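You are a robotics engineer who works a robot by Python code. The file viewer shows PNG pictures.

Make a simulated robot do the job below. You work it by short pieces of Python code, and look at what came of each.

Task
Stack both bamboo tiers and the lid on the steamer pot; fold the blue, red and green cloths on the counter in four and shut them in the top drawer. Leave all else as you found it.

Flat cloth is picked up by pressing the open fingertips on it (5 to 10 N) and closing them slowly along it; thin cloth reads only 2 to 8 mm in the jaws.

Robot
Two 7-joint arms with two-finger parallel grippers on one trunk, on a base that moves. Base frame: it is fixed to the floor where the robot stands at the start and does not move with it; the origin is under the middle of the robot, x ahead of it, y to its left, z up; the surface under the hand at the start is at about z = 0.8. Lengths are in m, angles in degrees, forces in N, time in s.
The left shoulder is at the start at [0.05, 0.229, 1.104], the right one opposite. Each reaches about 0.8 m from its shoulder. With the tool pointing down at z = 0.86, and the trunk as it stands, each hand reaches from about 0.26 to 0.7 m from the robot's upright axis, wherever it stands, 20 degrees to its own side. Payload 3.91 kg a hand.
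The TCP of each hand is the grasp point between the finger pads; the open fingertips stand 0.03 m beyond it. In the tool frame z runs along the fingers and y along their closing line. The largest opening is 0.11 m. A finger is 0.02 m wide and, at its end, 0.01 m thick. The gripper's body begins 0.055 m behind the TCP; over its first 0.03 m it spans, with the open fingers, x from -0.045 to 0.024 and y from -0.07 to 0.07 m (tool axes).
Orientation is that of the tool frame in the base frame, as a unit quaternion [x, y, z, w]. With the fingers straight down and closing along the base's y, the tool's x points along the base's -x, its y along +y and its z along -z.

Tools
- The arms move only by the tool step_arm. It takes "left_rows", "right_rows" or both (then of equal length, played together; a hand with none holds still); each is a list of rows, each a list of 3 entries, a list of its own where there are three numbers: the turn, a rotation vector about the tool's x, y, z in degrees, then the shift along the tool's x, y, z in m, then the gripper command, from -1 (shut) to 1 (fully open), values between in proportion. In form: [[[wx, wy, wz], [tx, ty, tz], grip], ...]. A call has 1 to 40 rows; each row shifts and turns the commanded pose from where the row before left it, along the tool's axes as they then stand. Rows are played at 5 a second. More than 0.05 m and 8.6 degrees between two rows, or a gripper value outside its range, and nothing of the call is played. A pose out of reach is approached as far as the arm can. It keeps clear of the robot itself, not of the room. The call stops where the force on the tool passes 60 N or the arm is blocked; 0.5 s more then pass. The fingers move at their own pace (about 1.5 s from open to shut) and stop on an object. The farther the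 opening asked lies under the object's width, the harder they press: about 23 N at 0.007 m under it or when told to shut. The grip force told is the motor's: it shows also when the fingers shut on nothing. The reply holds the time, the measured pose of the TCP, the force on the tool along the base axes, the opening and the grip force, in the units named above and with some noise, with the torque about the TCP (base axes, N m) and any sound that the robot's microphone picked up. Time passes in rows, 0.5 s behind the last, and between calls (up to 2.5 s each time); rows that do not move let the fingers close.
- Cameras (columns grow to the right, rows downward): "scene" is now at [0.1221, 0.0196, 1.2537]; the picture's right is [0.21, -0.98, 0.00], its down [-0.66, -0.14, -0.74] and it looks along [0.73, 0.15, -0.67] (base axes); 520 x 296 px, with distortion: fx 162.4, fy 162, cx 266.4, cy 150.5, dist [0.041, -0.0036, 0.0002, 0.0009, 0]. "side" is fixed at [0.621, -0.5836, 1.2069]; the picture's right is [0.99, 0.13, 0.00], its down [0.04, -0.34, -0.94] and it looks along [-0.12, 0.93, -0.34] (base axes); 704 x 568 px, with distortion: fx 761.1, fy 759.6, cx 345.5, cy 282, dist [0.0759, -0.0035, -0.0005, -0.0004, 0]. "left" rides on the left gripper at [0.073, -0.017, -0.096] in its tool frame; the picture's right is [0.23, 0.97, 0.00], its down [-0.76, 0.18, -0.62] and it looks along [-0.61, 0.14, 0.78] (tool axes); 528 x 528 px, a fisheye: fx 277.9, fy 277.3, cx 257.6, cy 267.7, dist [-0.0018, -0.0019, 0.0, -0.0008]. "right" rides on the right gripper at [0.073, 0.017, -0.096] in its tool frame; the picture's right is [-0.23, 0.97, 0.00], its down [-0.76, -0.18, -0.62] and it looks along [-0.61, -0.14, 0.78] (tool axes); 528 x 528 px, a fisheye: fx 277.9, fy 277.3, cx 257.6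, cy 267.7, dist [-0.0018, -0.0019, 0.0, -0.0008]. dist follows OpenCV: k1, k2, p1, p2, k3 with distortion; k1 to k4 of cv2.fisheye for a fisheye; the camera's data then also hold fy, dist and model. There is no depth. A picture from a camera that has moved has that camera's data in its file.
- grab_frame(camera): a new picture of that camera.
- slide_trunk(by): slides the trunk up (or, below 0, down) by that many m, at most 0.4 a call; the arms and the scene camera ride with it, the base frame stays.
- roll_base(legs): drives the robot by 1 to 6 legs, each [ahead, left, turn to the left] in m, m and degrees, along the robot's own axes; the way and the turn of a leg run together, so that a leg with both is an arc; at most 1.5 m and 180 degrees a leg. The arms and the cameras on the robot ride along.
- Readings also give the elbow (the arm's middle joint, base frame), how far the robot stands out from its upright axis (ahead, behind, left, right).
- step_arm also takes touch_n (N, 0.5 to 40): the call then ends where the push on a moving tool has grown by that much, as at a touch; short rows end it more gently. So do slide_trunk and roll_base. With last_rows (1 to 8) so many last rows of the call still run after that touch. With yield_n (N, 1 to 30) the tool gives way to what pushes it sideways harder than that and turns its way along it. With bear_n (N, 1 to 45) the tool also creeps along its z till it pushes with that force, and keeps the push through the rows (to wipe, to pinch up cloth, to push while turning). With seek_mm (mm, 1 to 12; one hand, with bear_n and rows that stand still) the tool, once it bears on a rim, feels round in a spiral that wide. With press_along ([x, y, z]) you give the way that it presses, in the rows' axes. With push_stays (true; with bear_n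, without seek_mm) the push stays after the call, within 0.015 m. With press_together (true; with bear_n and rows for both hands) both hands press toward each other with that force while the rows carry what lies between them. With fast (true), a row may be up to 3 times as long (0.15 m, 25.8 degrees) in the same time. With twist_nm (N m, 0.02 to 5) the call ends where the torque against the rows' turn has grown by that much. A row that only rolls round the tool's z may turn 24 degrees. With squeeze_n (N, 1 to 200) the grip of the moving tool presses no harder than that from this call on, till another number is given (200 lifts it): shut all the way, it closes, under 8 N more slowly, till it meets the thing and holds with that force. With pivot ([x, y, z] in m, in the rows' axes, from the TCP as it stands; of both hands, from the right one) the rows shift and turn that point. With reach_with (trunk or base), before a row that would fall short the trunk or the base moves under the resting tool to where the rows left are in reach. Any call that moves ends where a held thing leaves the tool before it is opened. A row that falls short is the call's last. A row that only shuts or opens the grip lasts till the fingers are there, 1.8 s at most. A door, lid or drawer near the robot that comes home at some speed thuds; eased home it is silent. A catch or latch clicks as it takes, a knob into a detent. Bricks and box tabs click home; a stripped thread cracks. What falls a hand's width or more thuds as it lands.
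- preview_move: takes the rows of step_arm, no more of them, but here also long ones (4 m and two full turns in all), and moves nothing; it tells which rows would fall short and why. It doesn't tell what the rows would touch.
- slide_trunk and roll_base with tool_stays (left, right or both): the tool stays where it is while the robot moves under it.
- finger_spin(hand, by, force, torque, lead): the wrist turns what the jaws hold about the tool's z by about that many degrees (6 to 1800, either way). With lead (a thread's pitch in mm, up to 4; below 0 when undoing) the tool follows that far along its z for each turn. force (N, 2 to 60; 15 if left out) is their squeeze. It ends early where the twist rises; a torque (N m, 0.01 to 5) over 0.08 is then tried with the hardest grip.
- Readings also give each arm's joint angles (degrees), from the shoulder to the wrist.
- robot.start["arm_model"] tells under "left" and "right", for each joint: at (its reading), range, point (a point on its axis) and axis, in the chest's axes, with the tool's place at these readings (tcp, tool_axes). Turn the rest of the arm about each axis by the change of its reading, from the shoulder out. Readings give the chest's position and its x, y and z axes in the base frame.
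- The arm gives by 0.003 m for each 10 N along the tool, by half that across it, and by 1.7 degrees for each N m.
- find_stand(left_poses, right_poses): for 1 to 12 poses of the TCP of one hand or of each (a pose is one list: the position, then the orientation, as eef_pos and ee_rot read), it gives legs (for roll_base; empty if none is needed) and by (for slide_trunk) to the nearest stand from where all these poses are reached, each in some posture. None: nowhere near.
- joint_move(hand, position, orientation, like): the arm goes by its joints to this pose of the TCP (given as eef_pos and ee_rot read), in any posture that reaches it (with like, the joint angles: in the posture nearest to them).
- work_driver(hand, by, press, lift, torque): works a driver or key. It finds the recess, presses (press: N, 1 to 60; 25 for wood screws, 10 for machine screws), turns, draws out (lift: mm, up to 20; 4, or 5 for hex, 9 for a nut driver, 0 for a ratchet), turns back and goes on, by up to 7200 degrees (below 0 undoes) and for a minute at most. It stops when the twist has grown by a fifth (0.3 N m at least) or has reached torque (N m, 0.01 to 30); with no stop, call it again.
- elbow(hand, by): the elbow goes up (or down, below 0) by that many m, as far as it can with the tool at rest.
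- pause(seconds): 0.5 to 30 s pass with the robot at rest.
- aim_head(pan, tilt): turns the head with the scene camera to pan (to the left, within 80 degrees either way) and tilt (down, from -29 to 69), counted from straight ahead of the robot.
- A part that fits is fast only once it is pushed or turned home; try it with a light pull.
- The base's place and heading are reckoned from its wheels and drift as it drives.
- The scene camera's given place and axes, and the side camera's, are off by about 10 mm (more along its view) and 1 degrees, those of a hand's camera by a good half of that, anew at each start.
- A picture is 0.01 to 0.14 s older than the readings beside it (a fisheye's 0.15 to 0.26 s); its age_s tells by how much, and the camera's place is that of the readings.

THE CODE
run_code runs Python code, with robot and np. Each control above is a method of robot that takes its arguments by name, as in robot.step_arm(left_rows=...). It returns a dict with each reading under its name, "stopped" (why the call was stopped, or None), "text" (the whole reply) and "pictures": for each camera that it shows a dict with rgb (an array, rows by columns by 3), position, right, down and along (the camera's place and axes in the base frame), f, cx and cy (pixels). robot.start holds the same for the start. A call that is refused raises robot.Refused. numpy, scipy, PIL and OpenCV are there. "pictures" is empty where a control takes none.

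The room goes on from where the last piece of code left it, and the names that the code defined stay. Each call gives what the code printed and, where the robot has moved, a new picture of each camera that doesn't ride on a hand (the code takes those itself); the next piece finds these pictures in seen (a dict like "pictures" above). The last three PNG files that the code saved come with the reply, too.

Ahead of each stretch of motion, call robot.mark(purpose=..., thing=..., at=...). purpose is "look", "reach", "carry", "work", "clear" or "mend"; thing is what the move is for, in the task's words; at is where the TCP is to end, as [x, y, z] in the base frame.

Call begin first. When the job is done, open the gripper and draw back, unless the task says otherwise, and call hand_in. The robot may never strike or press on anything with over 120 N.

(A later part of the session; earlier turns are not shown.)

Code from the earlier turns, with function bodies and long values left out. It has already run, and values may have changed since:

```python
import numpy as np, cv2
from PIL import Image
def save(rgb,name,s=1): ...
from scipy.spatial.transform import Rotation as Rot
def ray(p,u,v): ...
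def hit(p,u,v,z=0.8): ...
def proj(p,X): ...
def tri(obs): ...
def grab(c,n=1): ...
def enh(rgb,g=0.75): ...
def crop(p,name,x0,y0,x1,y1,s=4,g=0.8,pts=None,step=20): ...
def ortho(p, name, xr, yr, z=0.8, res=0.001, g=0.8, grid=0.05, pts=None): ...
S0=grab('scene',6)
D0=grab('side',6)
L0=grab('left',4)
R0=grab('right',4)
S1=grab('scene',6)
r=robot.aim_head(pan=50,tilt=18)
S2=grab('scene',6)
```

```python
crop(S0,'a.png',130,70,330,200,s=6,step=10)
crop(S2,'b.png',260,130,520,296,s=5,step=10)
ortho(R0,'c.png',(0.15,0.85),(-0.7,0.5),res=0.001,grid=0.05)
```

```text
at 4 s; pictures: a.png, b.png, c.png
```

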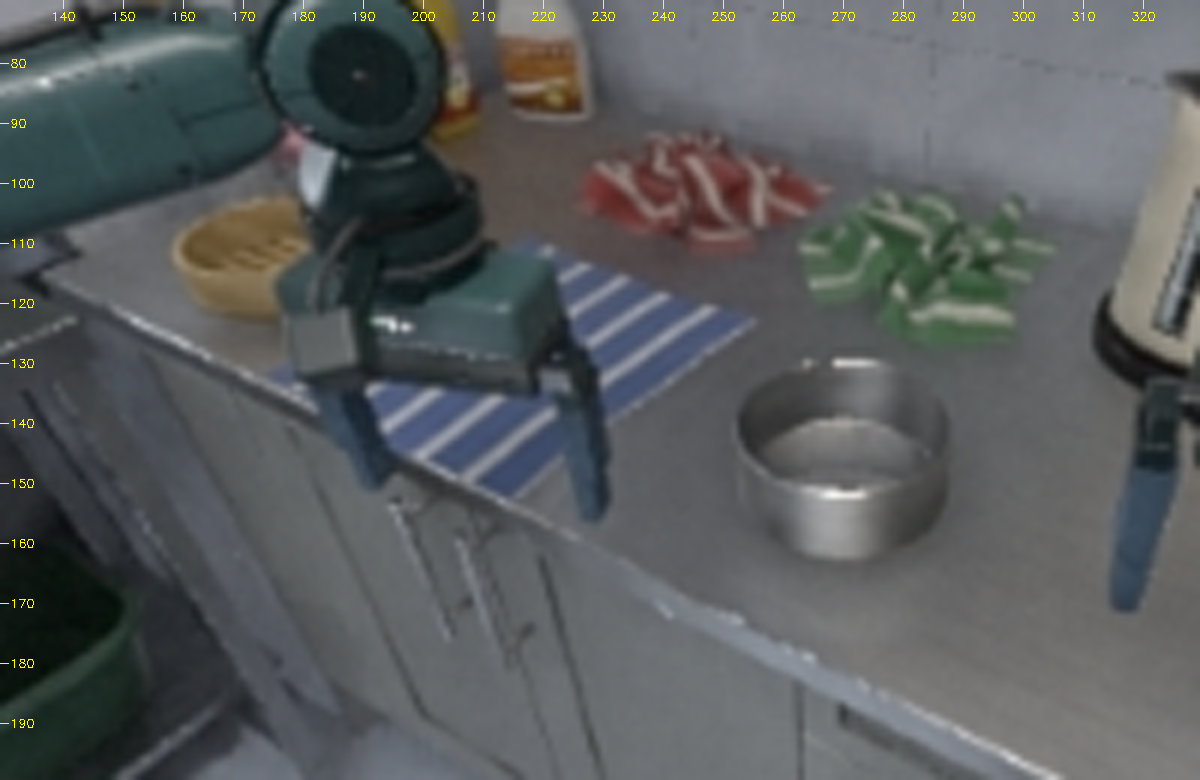

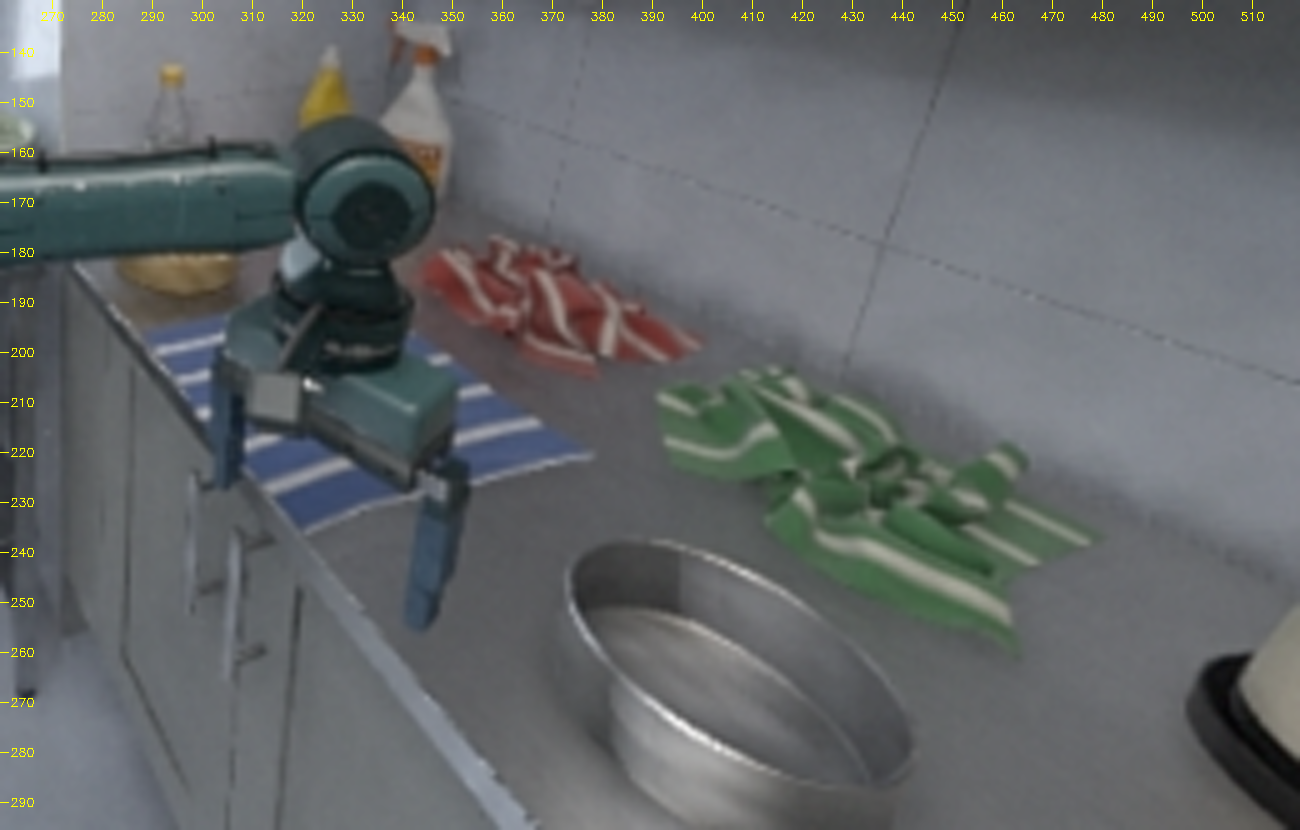

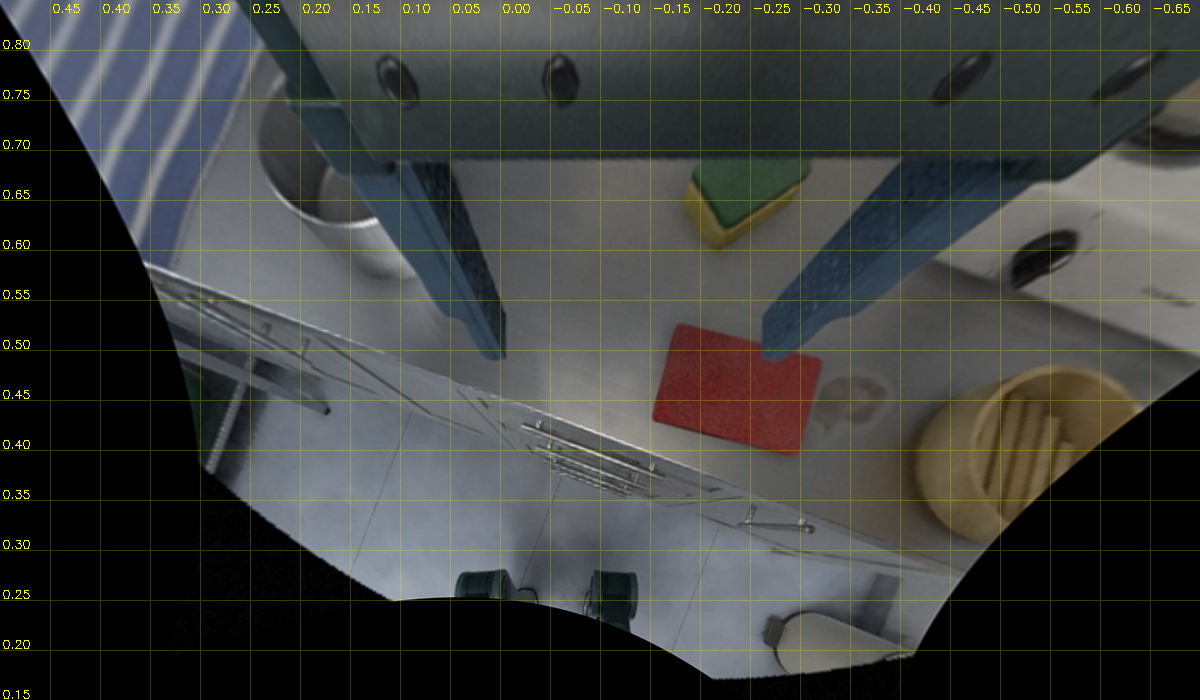

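```python
def pose(r,h): return np.array(r[h+'_eef_pos'],float), Rot.from_quat(r[h+'_ee_rot']).as_matrix()
def tips(r,h):
    p,R=pose(r,h); g=r[h+'_finger_gap']/2
    return np.array([p+R@np.array([sx*0.01,sy*(g+t),0.03]) for sy in(-1,1) for t in (0,0.01) for sx in(-1,1)])
st=robot.start
T=np.vstack([tips(st,'left'),tips(st,'right')])
crop(D0,'a.png',40,200,340,400,s=4,pts=T,step=20)
crop(R0,'b.png',100,100,420,300,s=4,pts=T,step=20)
crop(L0,'c.png',0,50,400,360,s=3,pts=T,step=20)
print(np.round(proj(D0,T),1))
```

```text
[[301.9 266.2]
 [284.5 265.5]
 [300.3 269. ]
 [282.7 268.3]
 [317.2 238.7]
 [301.6 238.2]
 [318.4 236.5]
 [303.  235.9]
 [118.  373. ]
 [ 88.6 371.2]
 [111.5 379.9]
 [ 81.6 378.1]
 [175.5 311.4]
 [151.1 310.1]
 [179.7 306.8]
 [155.7 305.5]]
at 4 s; pictures: a.png, b.png, c.png
```

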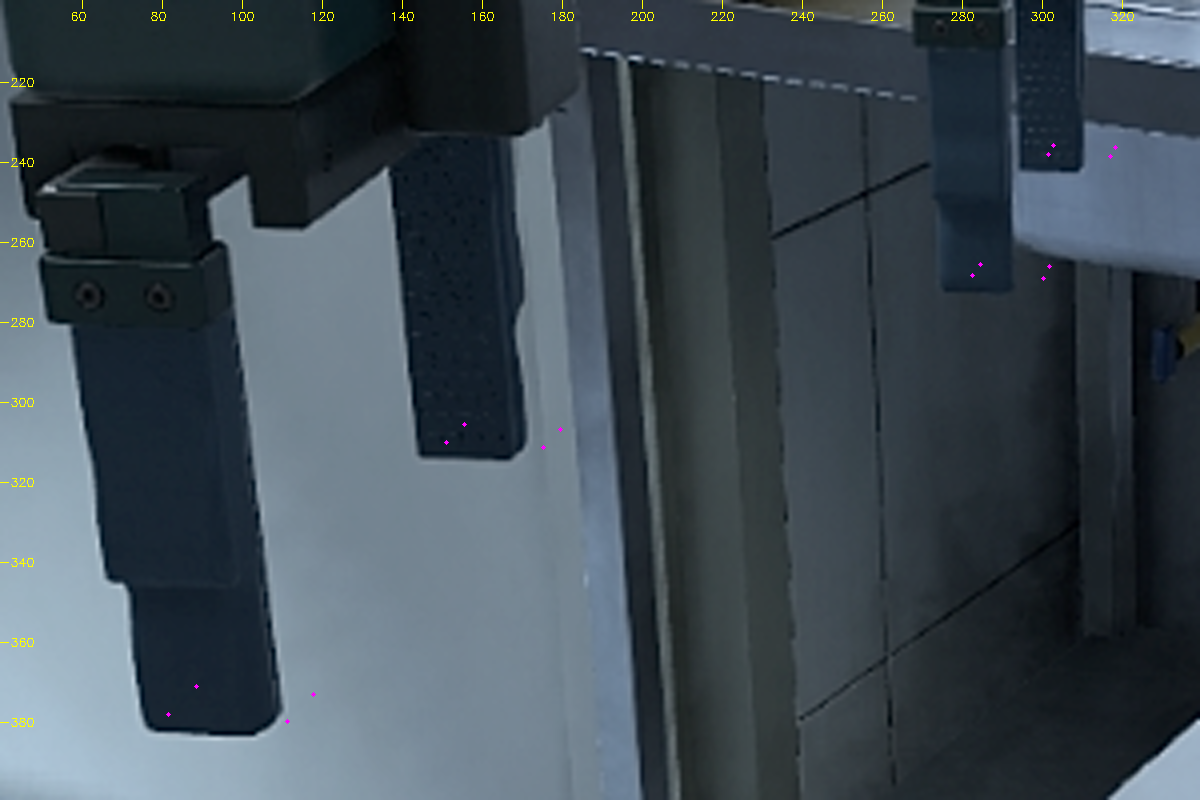

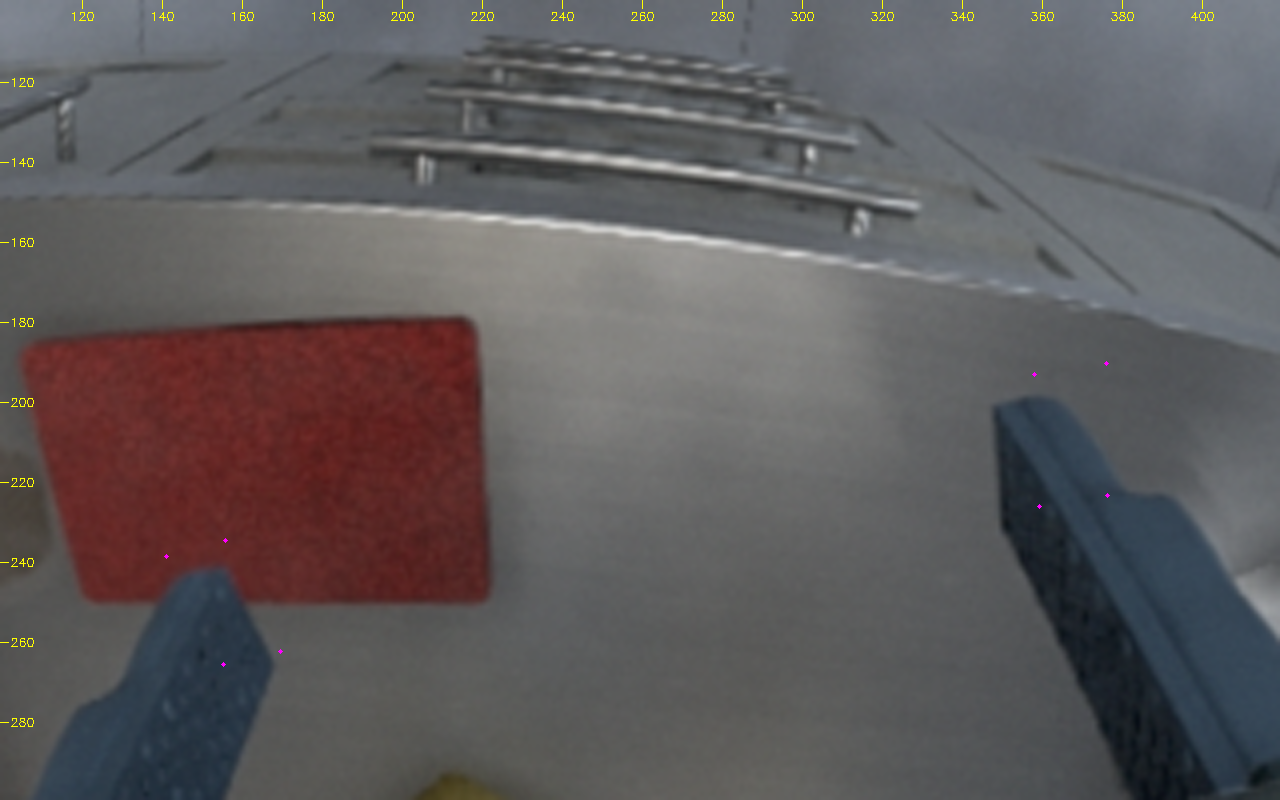

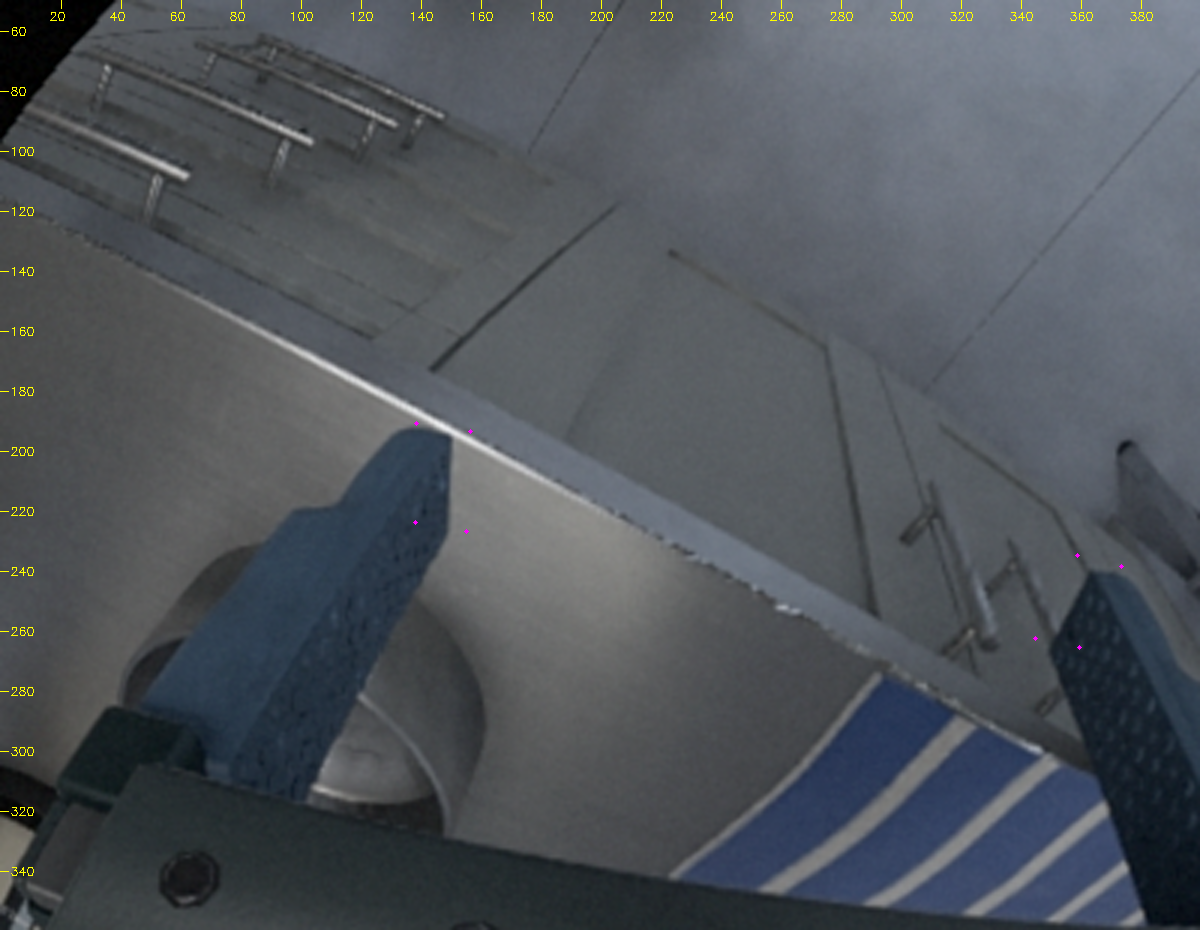

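```python
crop(S0,'a.png',270,140,450,296,s=7,pts=T,step=10)
crop(S1,'b.png',90,150,300,296,s=6,pts=T,step=10)
crop(S0,'c.png',160,110,270,185,s=10,pts=T,step=10)
```

```text
at 4 s; pictures: a.png, b.png, c.png
```

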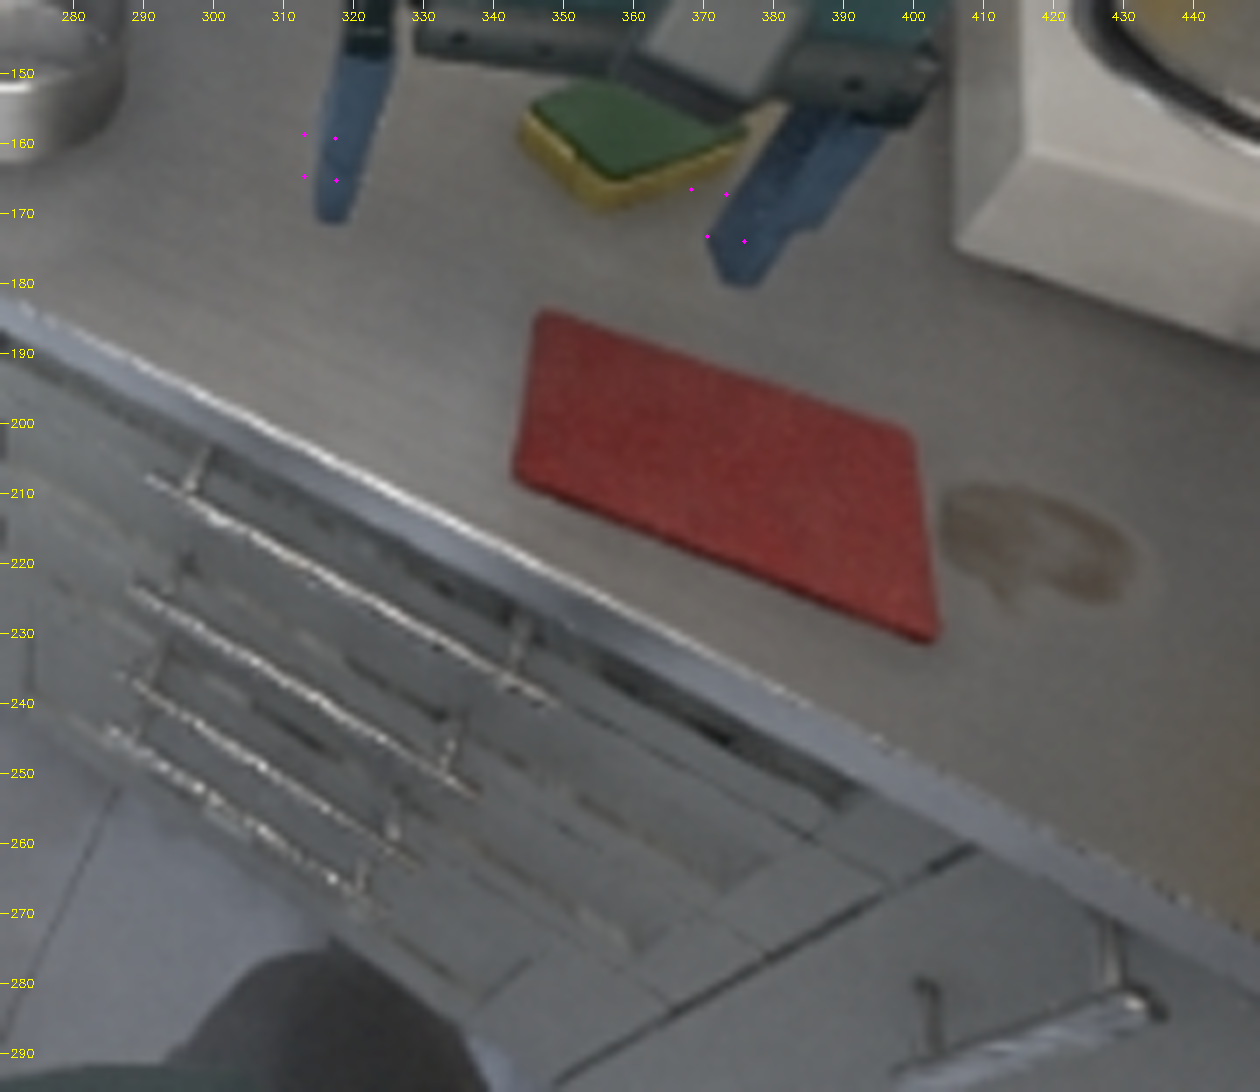

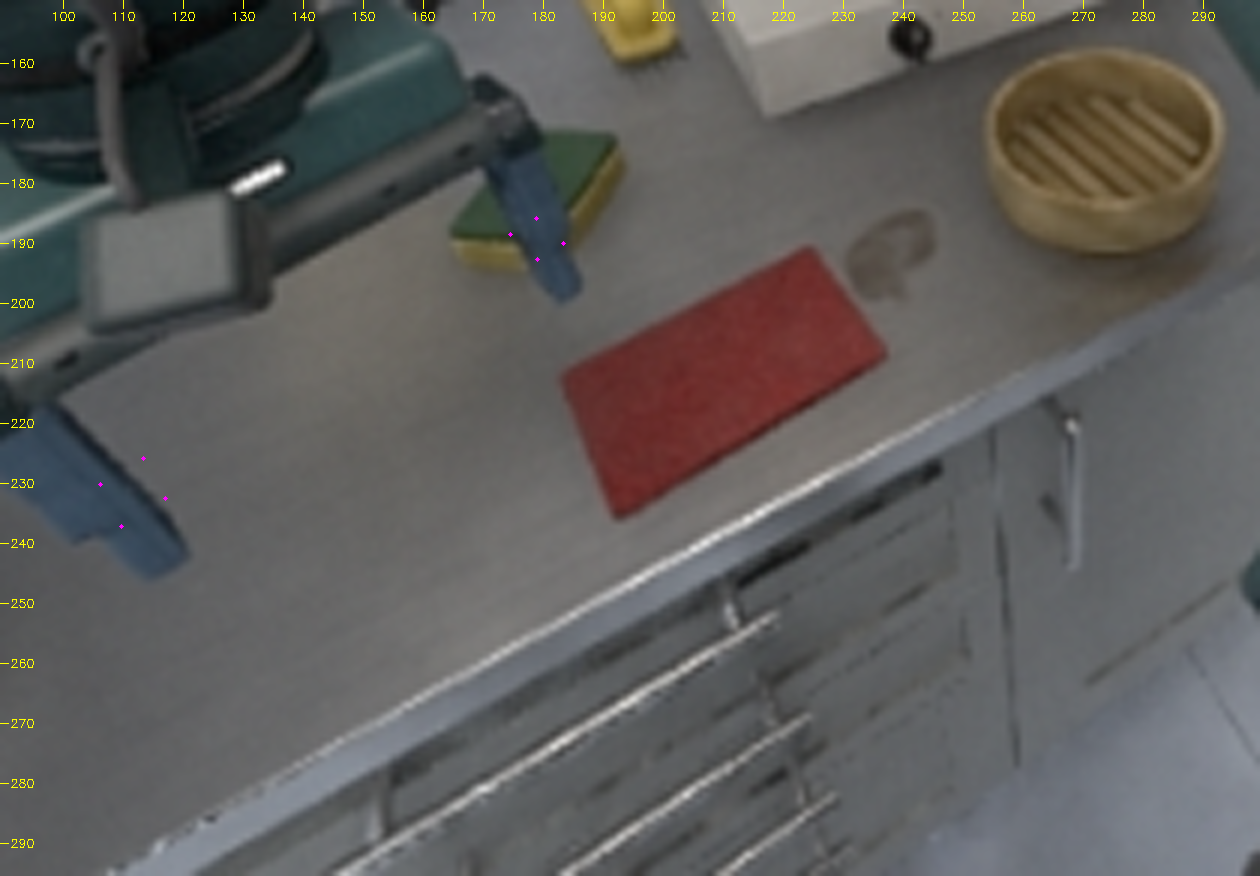

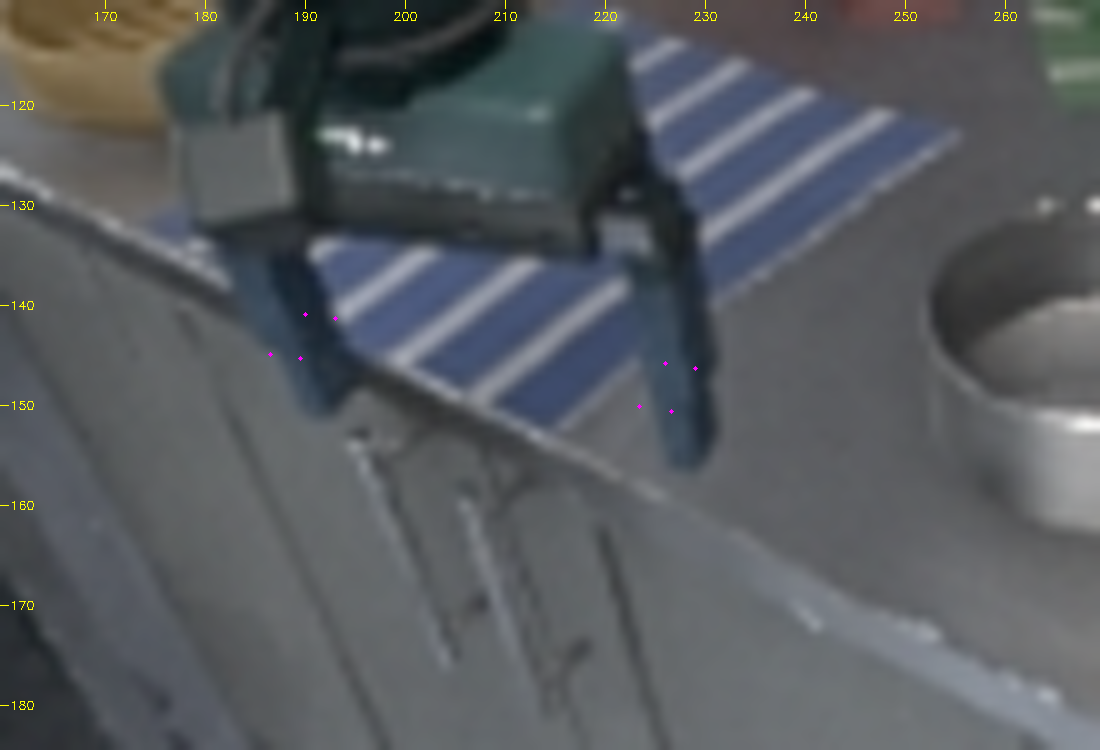

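```python
from scipy.optimize import least_squares
CAL={k:np.zeros(6) for k in('scene','side','left','right')}
def fix(p,cal=None,cam=None):
    cam=cam or p['cam']; c=CAL[cam] if cal is None else cal
    raw=p.get('raw') or {k:np.array(p[k],float) for k in('position','right','down','along')}
    R=np.stack([raw['right'],raw['down'],raw['along']],1); U,_,V=np.linalg.svd(R); R=U@V
    q=dict(p); q['raw']=raw; q['cam']=cam
    R2=R@Rot.from_rotvec(c[3:]).as_matrix()
    q['position']=raw['position']+R@c[:3]; q['right'],q['down'],q['along']=R2.T
    return q
for p,c in((S0,'scene'),(S1,'scene'),(S2,'scene'),(D0,'side'),(L0,'left'),(R0,'right')): p['cam']=c
PICS=dict(S0=S0,S1=S1,S2=S2,D0=D0,L0=L0,R0=R0)
def fpt(r,h,x,sy,t,z=0.03):
    p,R=pose(r,h); return p+R@np.array([x,sy*(r[h+'_finger_gap']/2+t),z])
# known points: (pic, X, uv, sigma_px, hand-or-None(own camera))
KN=[('D0',fpt(st,'right',0,-1,.01),(90,382.5),1,'right'),('D0',fpt(st,'right',0,1,0),(155.3,313.9),1,'right'),
('D0',fpt(st,'left',0,-1,.01),(283.5,272.1),1,'left'),('D0',fpt(st,'left',0,1,0),(301.5,241.7),1,'left'),
('R0',fpt(st,'right',.01,-1,0),(155,240.5),1.5,None),('R0',fpt(st,'right',-.01,-1,0),(167.7,265.5),1.5,None),
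('R0',fpt(st,'right',.01,1,0),(347.5,200.5),1.5,None),('R0',fpt(st,'right',-.01,1,0),(349.5,231.5),1.5,None),
('L0',fpt(st,'left',.01,-1,0),(149.5,194.3),1.5,None),('L0',fpt(st,'left',-.01,-1,0),(148,228),1.5,None),
('L0',fpt(st,'left',.01,1,0),(362.3,239.7),1.5,None),('L0',fpt(st,'left',-.01,1,0),(349.5,267.5),1.5,None),
('S0',fpt(st,'right',.01,1,.005),(316.8,171.3),.7,'right'),('S0',fpt(st,'right',.01,-1,.005),(375.5,180.4),.7,'right'),
('S0',fpt(st,'left',.01,1,.005),(191.6,151.2),.7,'left'),('S0',fpt(st,'left',.01,-1,.005),(228.2,156.4),.7,'left'),
('S1',fpt(st,'right',.01,1,.005),(117.8,244.6),.7,'right'),('S1',fpt(st,'right',.01,-1,.005),(184.5,199),.7,'right')]
LM={'pA':([('S0',342.6,207),('S1',192.3,235),('R0',218,179.5)],0.004),
'pB':([('S0',346,183.3),('S1',182.7,212),('R0',222.5,250)],0.004),
'pC':([('S0',399.8,201),('S1',224.6,190),('R0',121,250)],0.004),
'pD':([('S0',404,230.5),('S1',237.3,207.7),('R0',104.3,185)],0.004),
'h1L':([('S0',290.3,207.5),('R0',329,151.5),('L0',62,108)],None),
'h1R':([('S0',349,240.3),('S1',218.8,252),('R0',192,136)],None),
'h2L':([('S0',288,223),('R0',313.5,135),('L0',103.5,96.7)],None),
'h2R':([('S0',338,253),('S1',224.5,268.5),('R0',206,122.3)],None),
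'h3L':([('S0',286,235.5),('R0',304.5,125.5),('L0',131.5,91)],None),
'h3R':([('S0',329,262.5),('S1',228.6,282),('R0',215.5,113),('L0',64.5,64)],None),
'bNR':([('S0',214.5,152.7),('L0',294.5,274.5),('D0',393,332),('S2',319.5,236.3)],0.002),
'bFR':([('S0',255.5,122.7),('D0',622.7,381),('S2',378,220.6)],0.002),
'bNL':([('S0',174,131),('D0',467,270.5),('S2',287.5,196)],0.002),
'bFL':([('S0',217,109.3),('D0',655.7,300.5)],0.002),
'cap':([('D0',621.5,123),('S2',294,143)],None)}
ZPRI=(0.8,0.02)
def bundle(verbose=True):
    cams=list(CAL); names=list(LM)
    X0=[tri([(fix(PICS[a]),u,v) for a,u,v in LM[n][0]])[0] for n in names]
    x0=np.concatenate([np.concatenate([CAL[c] for c in cams]),[0.8],np.zeros(6),np.ravel(X0)])
    def res(x,show=False):
        cal={c:x[6*i:6*i+6] for i,c in enumerate(cams)}; zc=x[24]; ho={'left':x[25:28],'right':x[28:31],None:np.zeros(3)}
        P={k:fix(p,cal[p['cam']]) for k,p in PICS.items()}
        for k in P:
            if P[k]['cam'] in('left','right'): P[k]['position']=P[k]['position']+ho[P[k]['cam']]
        out=[]
        for c in cams:
            s=1 if c in('scene','side') else .6
            out+=list(cal[c][:3]/(np.array([.007,.007,.012])*s))+list(cal[c][3:]/(0.012*s))
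        out+=list(x[25:31]/0.002)+[(zc-ZPRI[0])/ZPRI[1]]
        for a,X,uv,s,h in KN:
            o=ho[h] if h else ho[P[a]['cam']]
            e=(proj(P[a],X+o)[0]-uv); out+=list(e/s)
            if show: print(a,np.round(e,1),end='; ')
        for i,n in enumerate(names):
            X=x[31+3*i:34+3*i]; es=[]
            for a,u,v in LM[n][0]:
                e=proj(P[a],X)[0]-(u,v); out+=list(e/(0.7 if a[0]=='S' else 1.0)); es.append((a,np.round(e,1).tolist()))
            if LM[n][1] is not None: out.append((X[2]-zc-LM[n][1])/0.0015)
            if show: print('\n',n,np.round(X,4),es,end='')
        return np.array(out)
    s=least_squares(res,x0,loss='soft_l1',f_scale=1.5)
    if verbose: res(s.x,True)
    for i,c in enumerate(cams): CAL[c]=s.x[6*i:6*i+6].copy(); print('\n',c,np.round(CAL[c][:3]*1000,1),np.round(np.degrees(CAL[c][3:]),2),end='')
    print('\nzc',s.x[24],'hand offs',np.round(s.x[25:31]*1000,1))
    return {n:s.x[31+3*i:34+3*i] for i,n in enumerate(names)},s.x[24]
LX,ZC=bundle()
```

```text
D0 [-0.4 -0.1]; D0 [ 0.5 -0. ]; D0 [0.2 0.2]; D0 [-0.2  0.1]; R0 [-0.1 -1. ]; R0 [0.4 0.3]; R0 [ 0.1 -0.2]; R0 [-0.3  0.1]; L0 [-0.3 -0. ]; L0 [0.2 1.4]; L0 [ 1.  -1.3]; L0 [-1.2  0. ]; S0 [0.5 0.1]; S0 [-0.3 -0.3]; S0 [-0.4 -0.1]; S0 [-0.3 -0.2]; S1 [-0.1 -0.3]; S1 [ 0.1 -0.1]; 
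 pA [ 0.4259 -0.1442  0.8046] [('S0', [0.3, 0.4]), ('S1', [-0.4, 0.7]), ('R0', [-0.3, 0.6])]
 pB [ 0.5221 -0.1678  0.8044] [('S0', [0.1, 0.0]), ('S1', [-0.4, 0.1]), ('R0', [-0.3, 0.0])]
 pC [ 0.4858 -0.3139  0.8045] [('S0', [-0.4, -0.1]), ('S1', [0.1, -0.0]), ('R0', [-0.4, 0.1])]
 pD [ 0.3888 -0.2883  0.805 ] [('S0', [-0.5, 0.6]), ('S1', [0.3, 0.3]), ('R0', [-0.2, 1.0])]
 h1L [0.4453 0.0053 0.713 ] [('S0', [0.5, 0.0]), ('R0', [0.3, -0.4]), ('L0', [0.1, 0.3])]
 h1R [ 0.3803 -0.1844  0.7005] [('S0', [-0.2, -0.2]), ('S1', [0.4, -0.5]), ('R0', [0.4, -0.4])]
 h2L [0.4444 0.0048 0.5917] [('S0', [0.2, 0.1]), ('R0', [0.2, -0.2]), ('L0', [-0.0, 0.2])]
 h2R [ 0.3778 -0.1823  0.5842] [('S0', [0.1, 0.3]), ('S1', [-0.1, -0.4]), ('R0', [0.5, -0.1])]
 h3L [0.444  0.0055 0.4725] [('S0', [-0.0, -0.4]), ('R0', [-0.3, -0.8]), ('L0', [0.1, 0.3])]
 h3R [ 0.3759 -0.1789  0.4712] [('S0', [0.5, 0.6]), ('S1', [-0.5, -0.3]), ('R0', [0.9, 0.9]), ('L0', [0.2, -0.9])]
 bNR [0.5769 0.3458 0.8025] [('S0', [0.1, 0.4]), ('L0', [0.1, -0.4]), ('D0', [0.2, -0.3]), ('S2', [0.4, -0.5])]
 bFR [0.8453 0.2366 0.8023] [('S0', [0.3, -0.1]), ('D0', [-0.1, 0.0]), ('S2', [0.0, -0.4])]
 bNL [0.683  0.6095 0.8028] [('S0', [-0.4, 0.6]), ('D0', [0.1, 0.1]), ('S2', [0.5, -0.2])]
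 bFL [0.9492 0.5049 0.8025] [('S0', [0.0, -0.5]), ('D0', [-0.1, 0.1])]
 cap [0.9387 0.8006 1.0166] [('D0', [0.1, -0.2]), ('S2', [-0.1, 0.5])]
 scene [ -5.4 -11.7  -2.8] [ 0.51 -0.17  0.29]
 side [-1.2 -0.9 -1.8] [0.12 0.67 0.22]
 left [-0.  -2.4  8.3] [ 0.17  0.22 -0.15]
 right [ 1.6 -2.  -7.7] [-0.02  0.64 -0.06]
zc 0.8005690747286811 hand offs [-0.  -0.8 -1.  -0.7  1.5 -0.4]
at 4 s; pictures: none, as the robot has not moved
```

```python
S0,S1,S2,D0,L0,R0=[fix(PICS[k]) for k in('S0','S1','S2','D0','L0','R0')]
_grab=grab
def grab(c,n=3):
    p=_grab(c,n); return fix(p,cam=c)
E=np.array([hit(R0,u,v,0.8) for u,v in[(140,149.5),(200,152.5),(260,158),(320,166.5),(380,178.5)]]+[hit(L0,u,v,0.8) for u,v in[(60,147.5),(120,177.5),(200,219.5)]]+[hit(D0,130,568),hit(D0,340,378.5),hit(D0,480,256)])
k=np.polyfit(E[:,1],E[:,0],1); print(np.round(E,3),k,np.degrees(np.arctan(k[0])))
def circ(c,r,z,n=72):
    a=np.linspace(0,2*np.pi,n,endpoint=False); return np.stack([c[0]+r*np.cos(a),c[1]+r*np.sin(a),np.full(n,z)],1)
def fitcirc(obs,x0,fixz=None,fixr=None):
    def res(x):
        z=x[3] if fixz is None else fixz; r=x[2] if fixr is None else fixr
        o=[]
        for p,pts in obs:
            for u,v in pts:
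                X=hit(p,u,v,z); d=X[:2]-x[:2]; Q=np.r_[x[:2]+d/np.linalg.norm(d)*r,z]
                t=np.r_[-d[1],d[0],0]/np.linalg.norm(d); a=proj(p,[Q,Q+t*1e-3]); tt=a[1]-a[0]; tt/=np.linalg.norm(tt)
                o.append((a[0]-(u,v))@np.array([-tt[1],tt[0]]))
        return np.r_[o,1e-3*(x-x0)]
    s=least_squares(res,np.array(x0,float)); return np.round(s.x,4),np.round(np.std(s.fun),2)
f=lambda x0,y0,s,L:[(x0+a/s-.5,y0+b/s-.5) for a,b in L]
potD=f(340,100,3,[(92,815),(130,762),(200,735),(300,720),(400,731),(480,763),(538,828),(500,880),(420,910),(320,919),(220,906),(130,868)])
potS0=f(130,70,6,[(736,425),(760,385),(850,358),(920,385),(950,435),(925,475),(845,497),(770,474)])
potS2=f(260,130,5,[(565,580),(590,548),(650,538),(750,575),(850,650),(915,745),(880,787),(790,783),(680,730),(600,655)])
print('pot',fitcirc([(D0,potD),(S0,potS0),(S2,potS2)],[0.63,0.12,0.07,0.865]))
tLD=f(340,100,3,[(493,397),(530,372),(620,361),(720,374),(784,408),(750,429),(670,438),(580,434),(520,419)])
tLS=f(130,70,6,[(171,255),(190,222),(240,201),(280,197),(190,277),(240,282)])
print('tierL',fitcirc([(D0,tLD),(S0,tLS)],[0.8,0.68,0.08,0.85]))
tRS1=f(170,60,7,[(589,775),(620,720),(680,692),(730,686),(800,700),(850,738),(868,780),(840,838),(780,866),(720,871),(650,852),(605,815)])
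tRR=f(0,150,4,[(10,183),(60,225),(120,300),(160,385),(165,440),(150,485),(100,502),(50,490),(5,458)])
print('tierR',fitcirc([(S1,tRS1),(R0,tRR)],[0.38,-0.5,0.08,0.85]))
```

```text
[[ 0.364 -0.225  0.8  ]
 [ 0.39  -0.157  0.8  ]
 [ 0.414 -0.093  0.8  ]
 [ 0.437 -0.027  0.8  ]
 [ 0.464  0.047  0.8  ]
 [ 0.473  0.068  0.8  ]
 [ 0.5    0.143  0.8  ]
 [ 0.533  0.232  0.8  ]
 [ 0.401 -0.124  0.8  ]
 [ 0.522  0.208  0.8  ]
 [ 0.708  0.699  0.8  ]] [0.37184776 0.44723632] 20.397538363374753
pot (array([0.6388, 0.1203, 0.074 , 0.8608]), np.float64(0.78))
tierL (array([0.8214, 0.6823, 0.0782, 0.851 ]), np.float64(0.6))
tierR (array([ 0.3854, -0.4877,  0.0772,  0.8448]), np.float64(0.8))
at 4 s; pictures: none, as the robot has not moved
```

```python
HD=-20.4
RC=Rot.from_euler('z',HD,degrees=True).as_matrix()   # counter -> base
toC=lambda X: np.array(X,float)@RC
toW=lambda X: np.array(X,float)@RC.T
def camC(p):
    q=dict(p)
    for k in('position','right','down','along'): q[k]=toC(p[k])
    return q
def grab(c,n=3): return camC(fix(_grab(c,n),cam=c))
cS0,cS1,cS2,cD0,cL0,cR0=[camC(p) for p in(S0,S1,S2,D0,L0,R0)]
ortho(cS0,'a.png',(0.3,1.15),(-0.3,1.25),res=0.0012,grid=0.1)
ortho(cS1,'b.png',(0.2,1.15),(-0.95,0.5),res=0.0012,grid=0.1)
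ortho(cD0,'c.png',(0.3,1.0),(0.0,1.3),res=0.001,grid=0.1)
for n in LX: print(n,np.round(toC(LX[n]),3))
```

```text
pA [0.449 0.013 0.805]
pB [0.548 0.025 0.804]
pC [ 0.565 -0.125  0.805]
pD [ 0.465 -0.135  0.805]
h1L [0.416 0.16  0.713]
h1R [ 0.421 -0.04   0.701]
h2L [0.415 0.159 0.592]
h2R [ 0.418 -0.039  0.584]
h3L [0.414 0.16  0.473]
h3R [ 0.415 -0.037  0.471]
bNR [0.42  0.525 0.802]
bFR [0.71  0.516 0.802]
bNL [0.428 0.809 0.803]
bFL [0.714 0.804 0.802]
cap [0.601 1.078 1.017]
at 4 s; pictures: a.png, b.png, c.png
```

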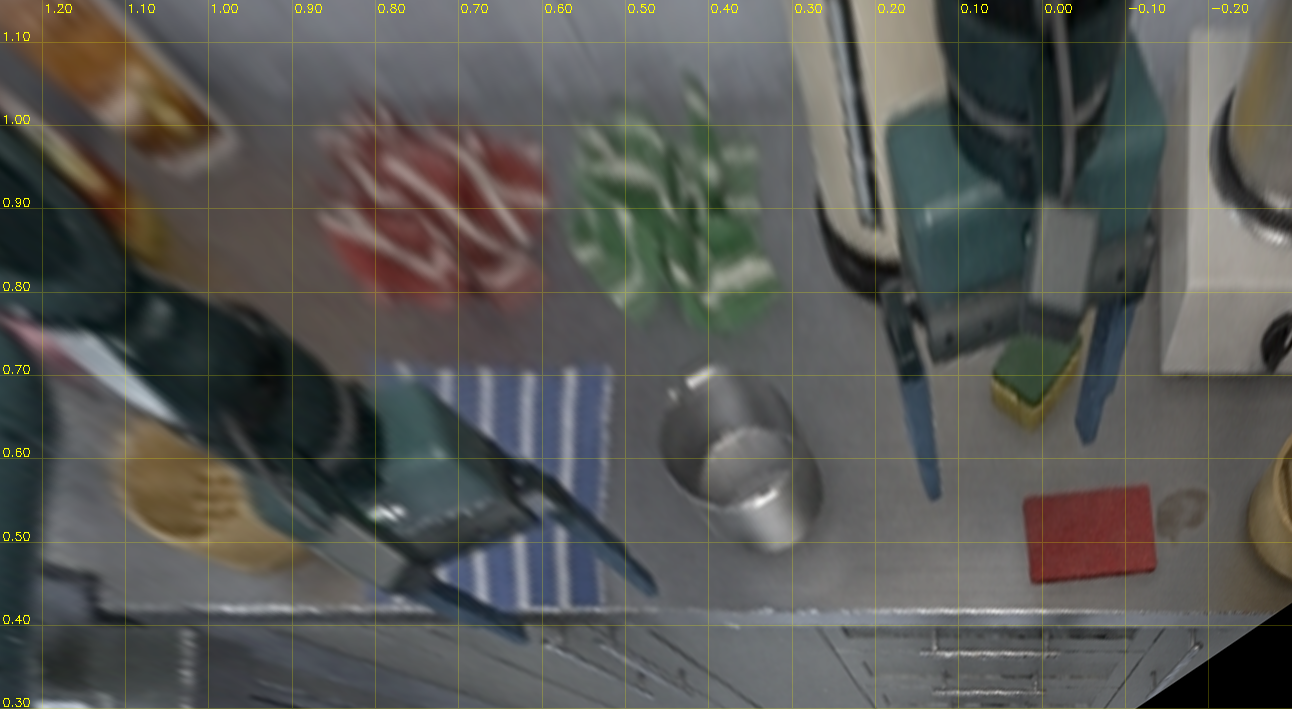

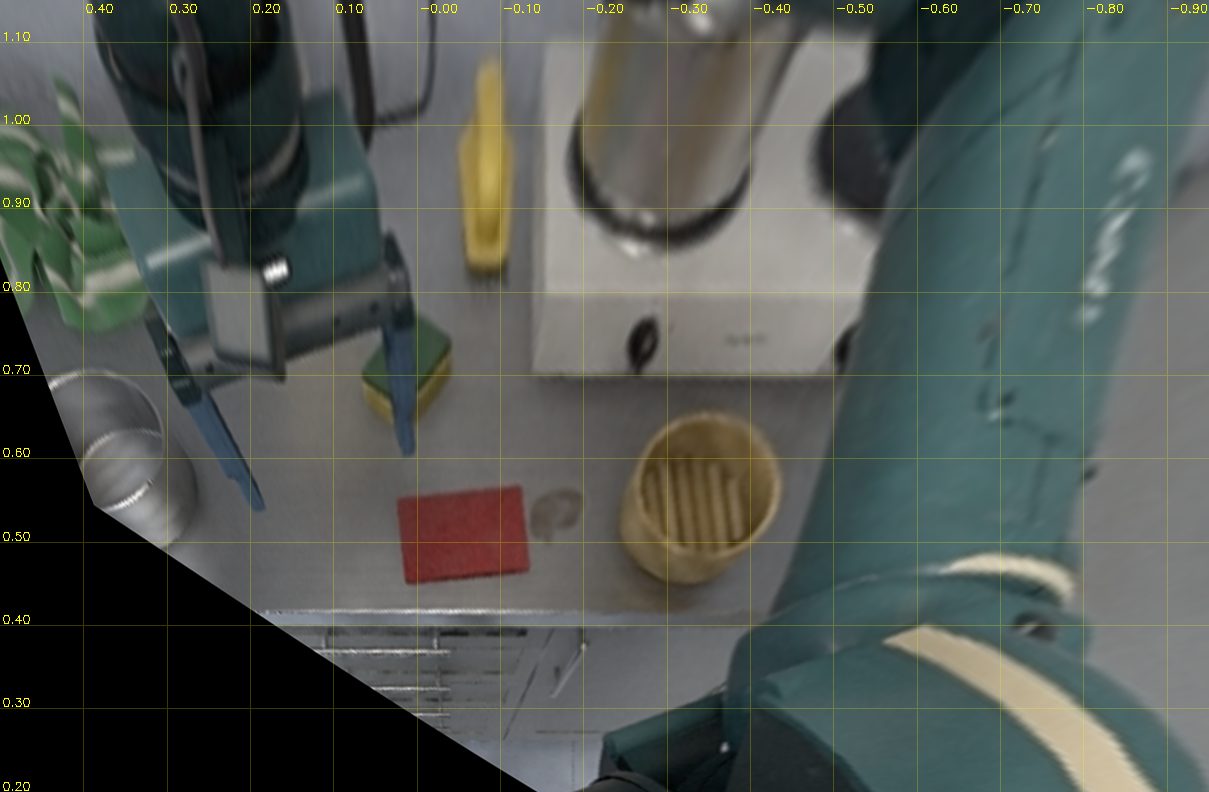

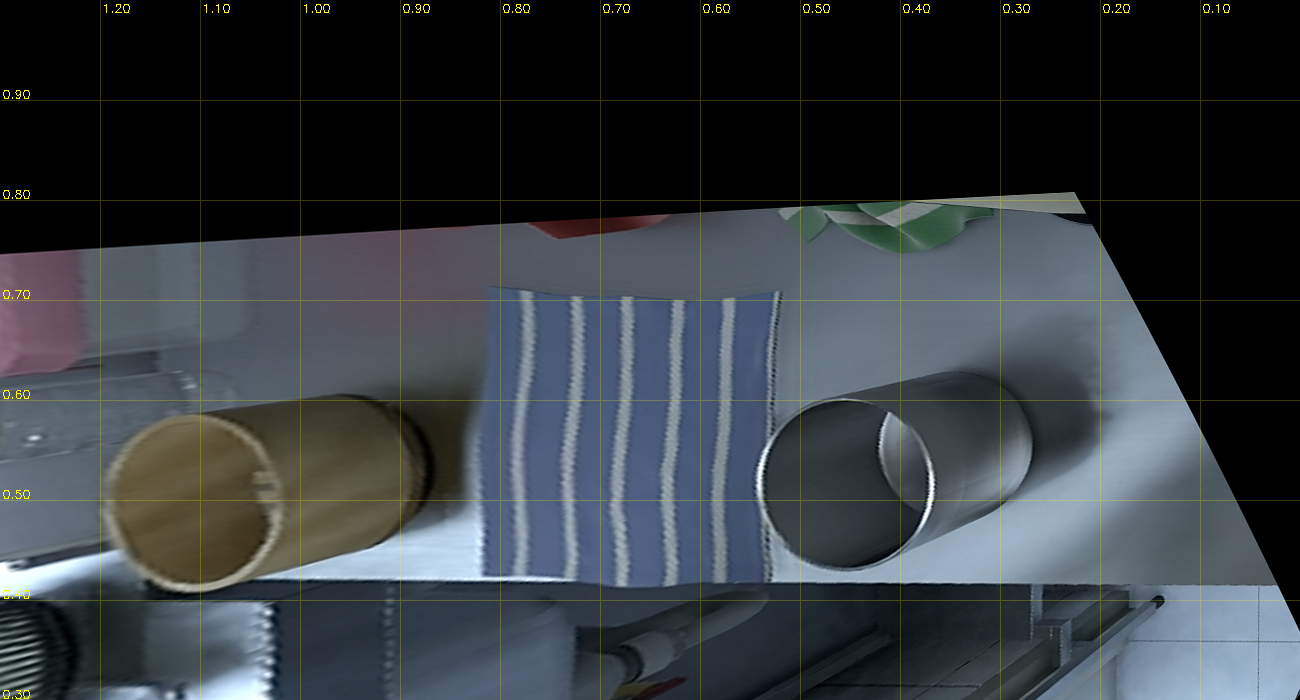

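```python
def hitax(p,u,v,ax,val):
    d=ray(p,u,v); o=np.array(p['position']); return o+d*(val-o[ax])/d[ax]
print('back wall foot',hit(cS2,400,198,0.8),hit(cS2,500,240,0.8))
print('right corner',hitax(cS1,313,110,0,1.03),hitax(cS1,329,5,0,1.03))
vw=hitax(cS1,313,110,0,1.03)[1]
for vv in (vw,vw+.1,vw+.2): print('wood shelf',np.round(hitax(cS1,419,50,1,vv),3),np.round(hitax(cS1,470,66,1,vv),3))
print('left corner',hitax(cS2,341,130,0,1.03))
for uu in(0.78,0.83): print('shelf',hitax(cS2,336,98,0,uu),hitax(cS2,519,98,0,uu),hitax(cS1,85,25,0,uu))
print('bracket foot',hitax(cS2,378,130,0,1.03),hitax(cS1,90,85,0,1.03))
print('sink leg',hit(cS2,265,269,0),hit(cS0,186,204,0),hit(cD0,204,484,0))
print('bin',hit(cR0,75,55,0.02),hit(cR0,40,37,0.02), 'wheels',hit(cR0,210,40,0.08),hit(cR0,340,20,0.08))
print('table',hit(cS2,38,208,0.76),hit(cD0,45,180,0.76))
# motion helpers (counter frame)
STATE={'r':robot.start}
def RD(yaw=0,pitch=0,roll=0):
    # fingers down; yaw about z; pitch>0 leans the fingers forward (+u), roll>0 leans the fingers to +v
    return Rot.from_euler('y',-pitch,degrees=True).as_matrix()@Rot.from_euler('x',roll,degrees=True).as_matrix()@Rot.from_euler('z',yaw,degrees=True).as_matrix()@np.diag([-1.,1,-1])
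def cur(h,r=None):
    r=r or STATE['r']; p,R=pose(r,h); return toC(p),RC.T@R
GRIP={'left':1.,'right':1.}
g_of=lambda w: float(np.clip(w/0.11*2-1,-1,1))
def mkrows(p0,R0_,Ps,Rs,Gs):
    rows=[]; p,R=p0,R0_
    for q,Q,g in zip(Ps,Rs,Gs):
        rows.append([np.degrees(Rot.from_matrix(R.T@Q).as_rotvec()).tolist(),(R.T@(q-p)).tolist(),float(g)]); p,R=q,Q
    return rows
from scipy.spatial.transform import Slerp
def dense(h,wps,blend=0.03,start=None):
    p0,R0_=start or cur(h); P=[p0];Q=[R0_];G=[GRIP[h]]
    for w in wps:
        P.append(np.array(w[0],float)); Q.append(Q[-1] if len(w)<2 or w[1] is None else w[1]); G.append(G[-1] if len(w)<3 or w[2] is None else w[2])
    P=np.array(P); s=[0]
    for i in range(1,len(P)):
        s.append(s[-1]+max(np.linalg.norm(P[i]-P[i-1]),np.degrees(Rot.from_matrix(Q[i-1].T@Q[i]).magnitude())*0.0056,1e-4))
    s=np.array(s); ss=np.linspace(0,s[-1],600); D=np.stack([np.interp(ss,s,P[:,k]) for k in range(3)],1)
    if blend and len(P)>2:
        w=int(min(blend/ss[1],250))
        if w>0:
            pad=np.vstack([2*D[0]-D[w:0:-1],D,2*D[-1]-D[-2:-w-2:-1]]); D=np.stack([np.convolve(pad[:,k],np.ones(2*w+1)/(2*w+1),'valid') for k in range(3)],1)
    return ss,D,Slerp(s,Rot.from_matrix(np.array(Q))),s,np.array(G),p0,R0_
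def prof(n):
    v=np.ones(n); k=min(2,n//3)
    for i in range(k): v[i]=v[-1-i]=(i+1)/(k+1)
    return np.cumsum(v)/v.sum()
def plan(paths,step=0.04,blend=0.03,n=None,starts={}):
    D={h:dense(h,w,blend,starts.get(h)) for h,w in paths.items()}; L=max(d[0][-1] for d in D.values())
    if n is None:
        n=1
        while np.diff(np.r_[0,prof(n)]).max()*L>step: n+=1
    out={}
    for h,(ss,Dn,sl,s,G,p0,R0_) in D.items():
        t=np.minimum(prof(n)*ss[-1],s[-1])
        out[h]=mkrows(p0,R0_,np.stack([np.interp(t,ss,Dn[:,k]) for k in range(3)],1),sl(t).as_matrix(),np.interp(t,s,G))
    return out
def rep(r,hs=('left','right')):
    for h in hs:
        p,R=cur(h,r); yaw=np.degrees(np.arctan2(-R[0,1],R[1,1]))
        print(h,'p',np.round(p,4),'yaw %.1f'%yaw,'z',np.round(R[:,2],3),'F',np.round(toC(r[h+'_ft_force']),1),'T',np.round(toC(r[h+'_torque']),2),'gap',r[h+'_finger_gap'],'gf',r[h+'_gripper_force'],'elb',np.round(toC(r[h+'_elbow']),2),'q',r[h+'_joint angles'])
    b=r['robot x, y, heading']; print('t',r['clock'],'stopped',r['stopped'],'base',np.round(toC([b[0],b[1],0])[:2],3),round(b[2]-HD,1),'chest z',r['chest position'][2])
    ex=[l for l in r['text'].split('\n') if l.split(':')[0] not in robot.start]
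    if ex: print('  >>',' | '.join(ex))
def play(rows,quiet=False,**kw):
    n=len(next(iter(rows.values())))
    for i in range(0,n,40):
        r=robot.step_arm(**{h+'_rows':v[i:i+40] for h,v in rows.items()},**kw); STATE['r']=r
        for h,v in rows.items(): GRIP[h]=v[min(i+39,n-1)][2]
        if r['stopped']: break
    if not quiet: rep(r,list(rows))
    return r
def go(step=0.04,blend=0.03,n=None,kw={},starts={},**paths): return play(plan(paths,step,blend,n,starts),**kw)
def pv(step=0.04,**paths):
    rows=plan(paths,step); r=robot.preview_move(**{h+'_rows':v[:40] for h,v in rows.items()}); print(len(next(iter(rows.values()))),'rows:',r['text']); return r
def mark(purpose,thing,at): robot.mark(purpose=purpose,thing=thing,at=np.round(toW(at),4).tolist())
def head(pan,tilt): STATE['r']=robot.aim_head(pan=pan,tilt=tilt)
STATE['r']=r; rep(r)
pv(right=[([0.531,-0.397,0.94],RD(0),g_of(0.05))])
```

```text
back wall foot [0.97759109 0.6028376  0.8       ] [1.03097507 0.31011036 0.8       ]
right corner [ 1.03       -1.04728181  0.78568648] [ 1.03       -1.02882686  1.42109138]
wood shelf [ 0.5   -1.047  1.216] [ 0.325 -1.047  1.17 ]
wood shelf [ 0.463 -0.947  1.222] [ 0.304 -0.947  1.181]
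wood shelf [ 0.425 -0.847  1.228] [ 0.284 -0.847  1.191]
left corner [1.03       1.11621139 1.07505586]
shelf [0.78       0.93007496 1.31217665] [0.78       0.32567048 1.30043198] [0.78       0.06406122 1.29492035]
shelf [0.83       0.98663039 1.31240577] [0.83       0.34032218 1.29984684] [0.83       0.07193822 1.29629451]
bracket foot [1.03       0.82832698 1.12259328] [1.03       0.17780366 1.12392202]
sink leg [0.36928062 1.04808887 0.        ] [0.37116444 1.05036362 0.        ] [-0.34586793  1.05558423  0.        ]
bin [ 0.19215705 -0.72043296  0.02      ] [ 0.05596551 -0.93241714  0.02      ] wheels [ 0.18904259 -0.13729312  0.08      ] [0.03728997 0.28765744 0.08      ]
table [-0.81120679  1.23731925  0.76      ] [-0.87125605  1.13170945  0.76      ]
left p [0.3343 0.417  0.9596] yaw 20.6 z [ 0.003 -0.001 -1.   ] F [-0.4 -0.  -0.2] T [ 0.   -0.06  0.  ] gap 0.1099 gf 0.1 elb [0.06 0.53 1.11] q [91.0, 56.3, -83.1, 102.4, 92.2, -97.3, 46.5]
right p [0.4143 0.0502 1.0081] yaw 20.1 z [-0.004 -0.008 -1.   ] F [ 0.1 -0.1 -0.1] T [0.01 0.01 0.  ] gap 0.1099 gf 0.0 elb [ 0.43 -0.24  1.15] q [99.5, 32.6, -83.8, 107.7, -78.6, 98.7, -103.4]
t 3.9 stopped None base [ 0.003 -0.001] 20.4 chest z 1.1043
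14 rows: every row is in reach
at 4 s; pictures: scene, side
```

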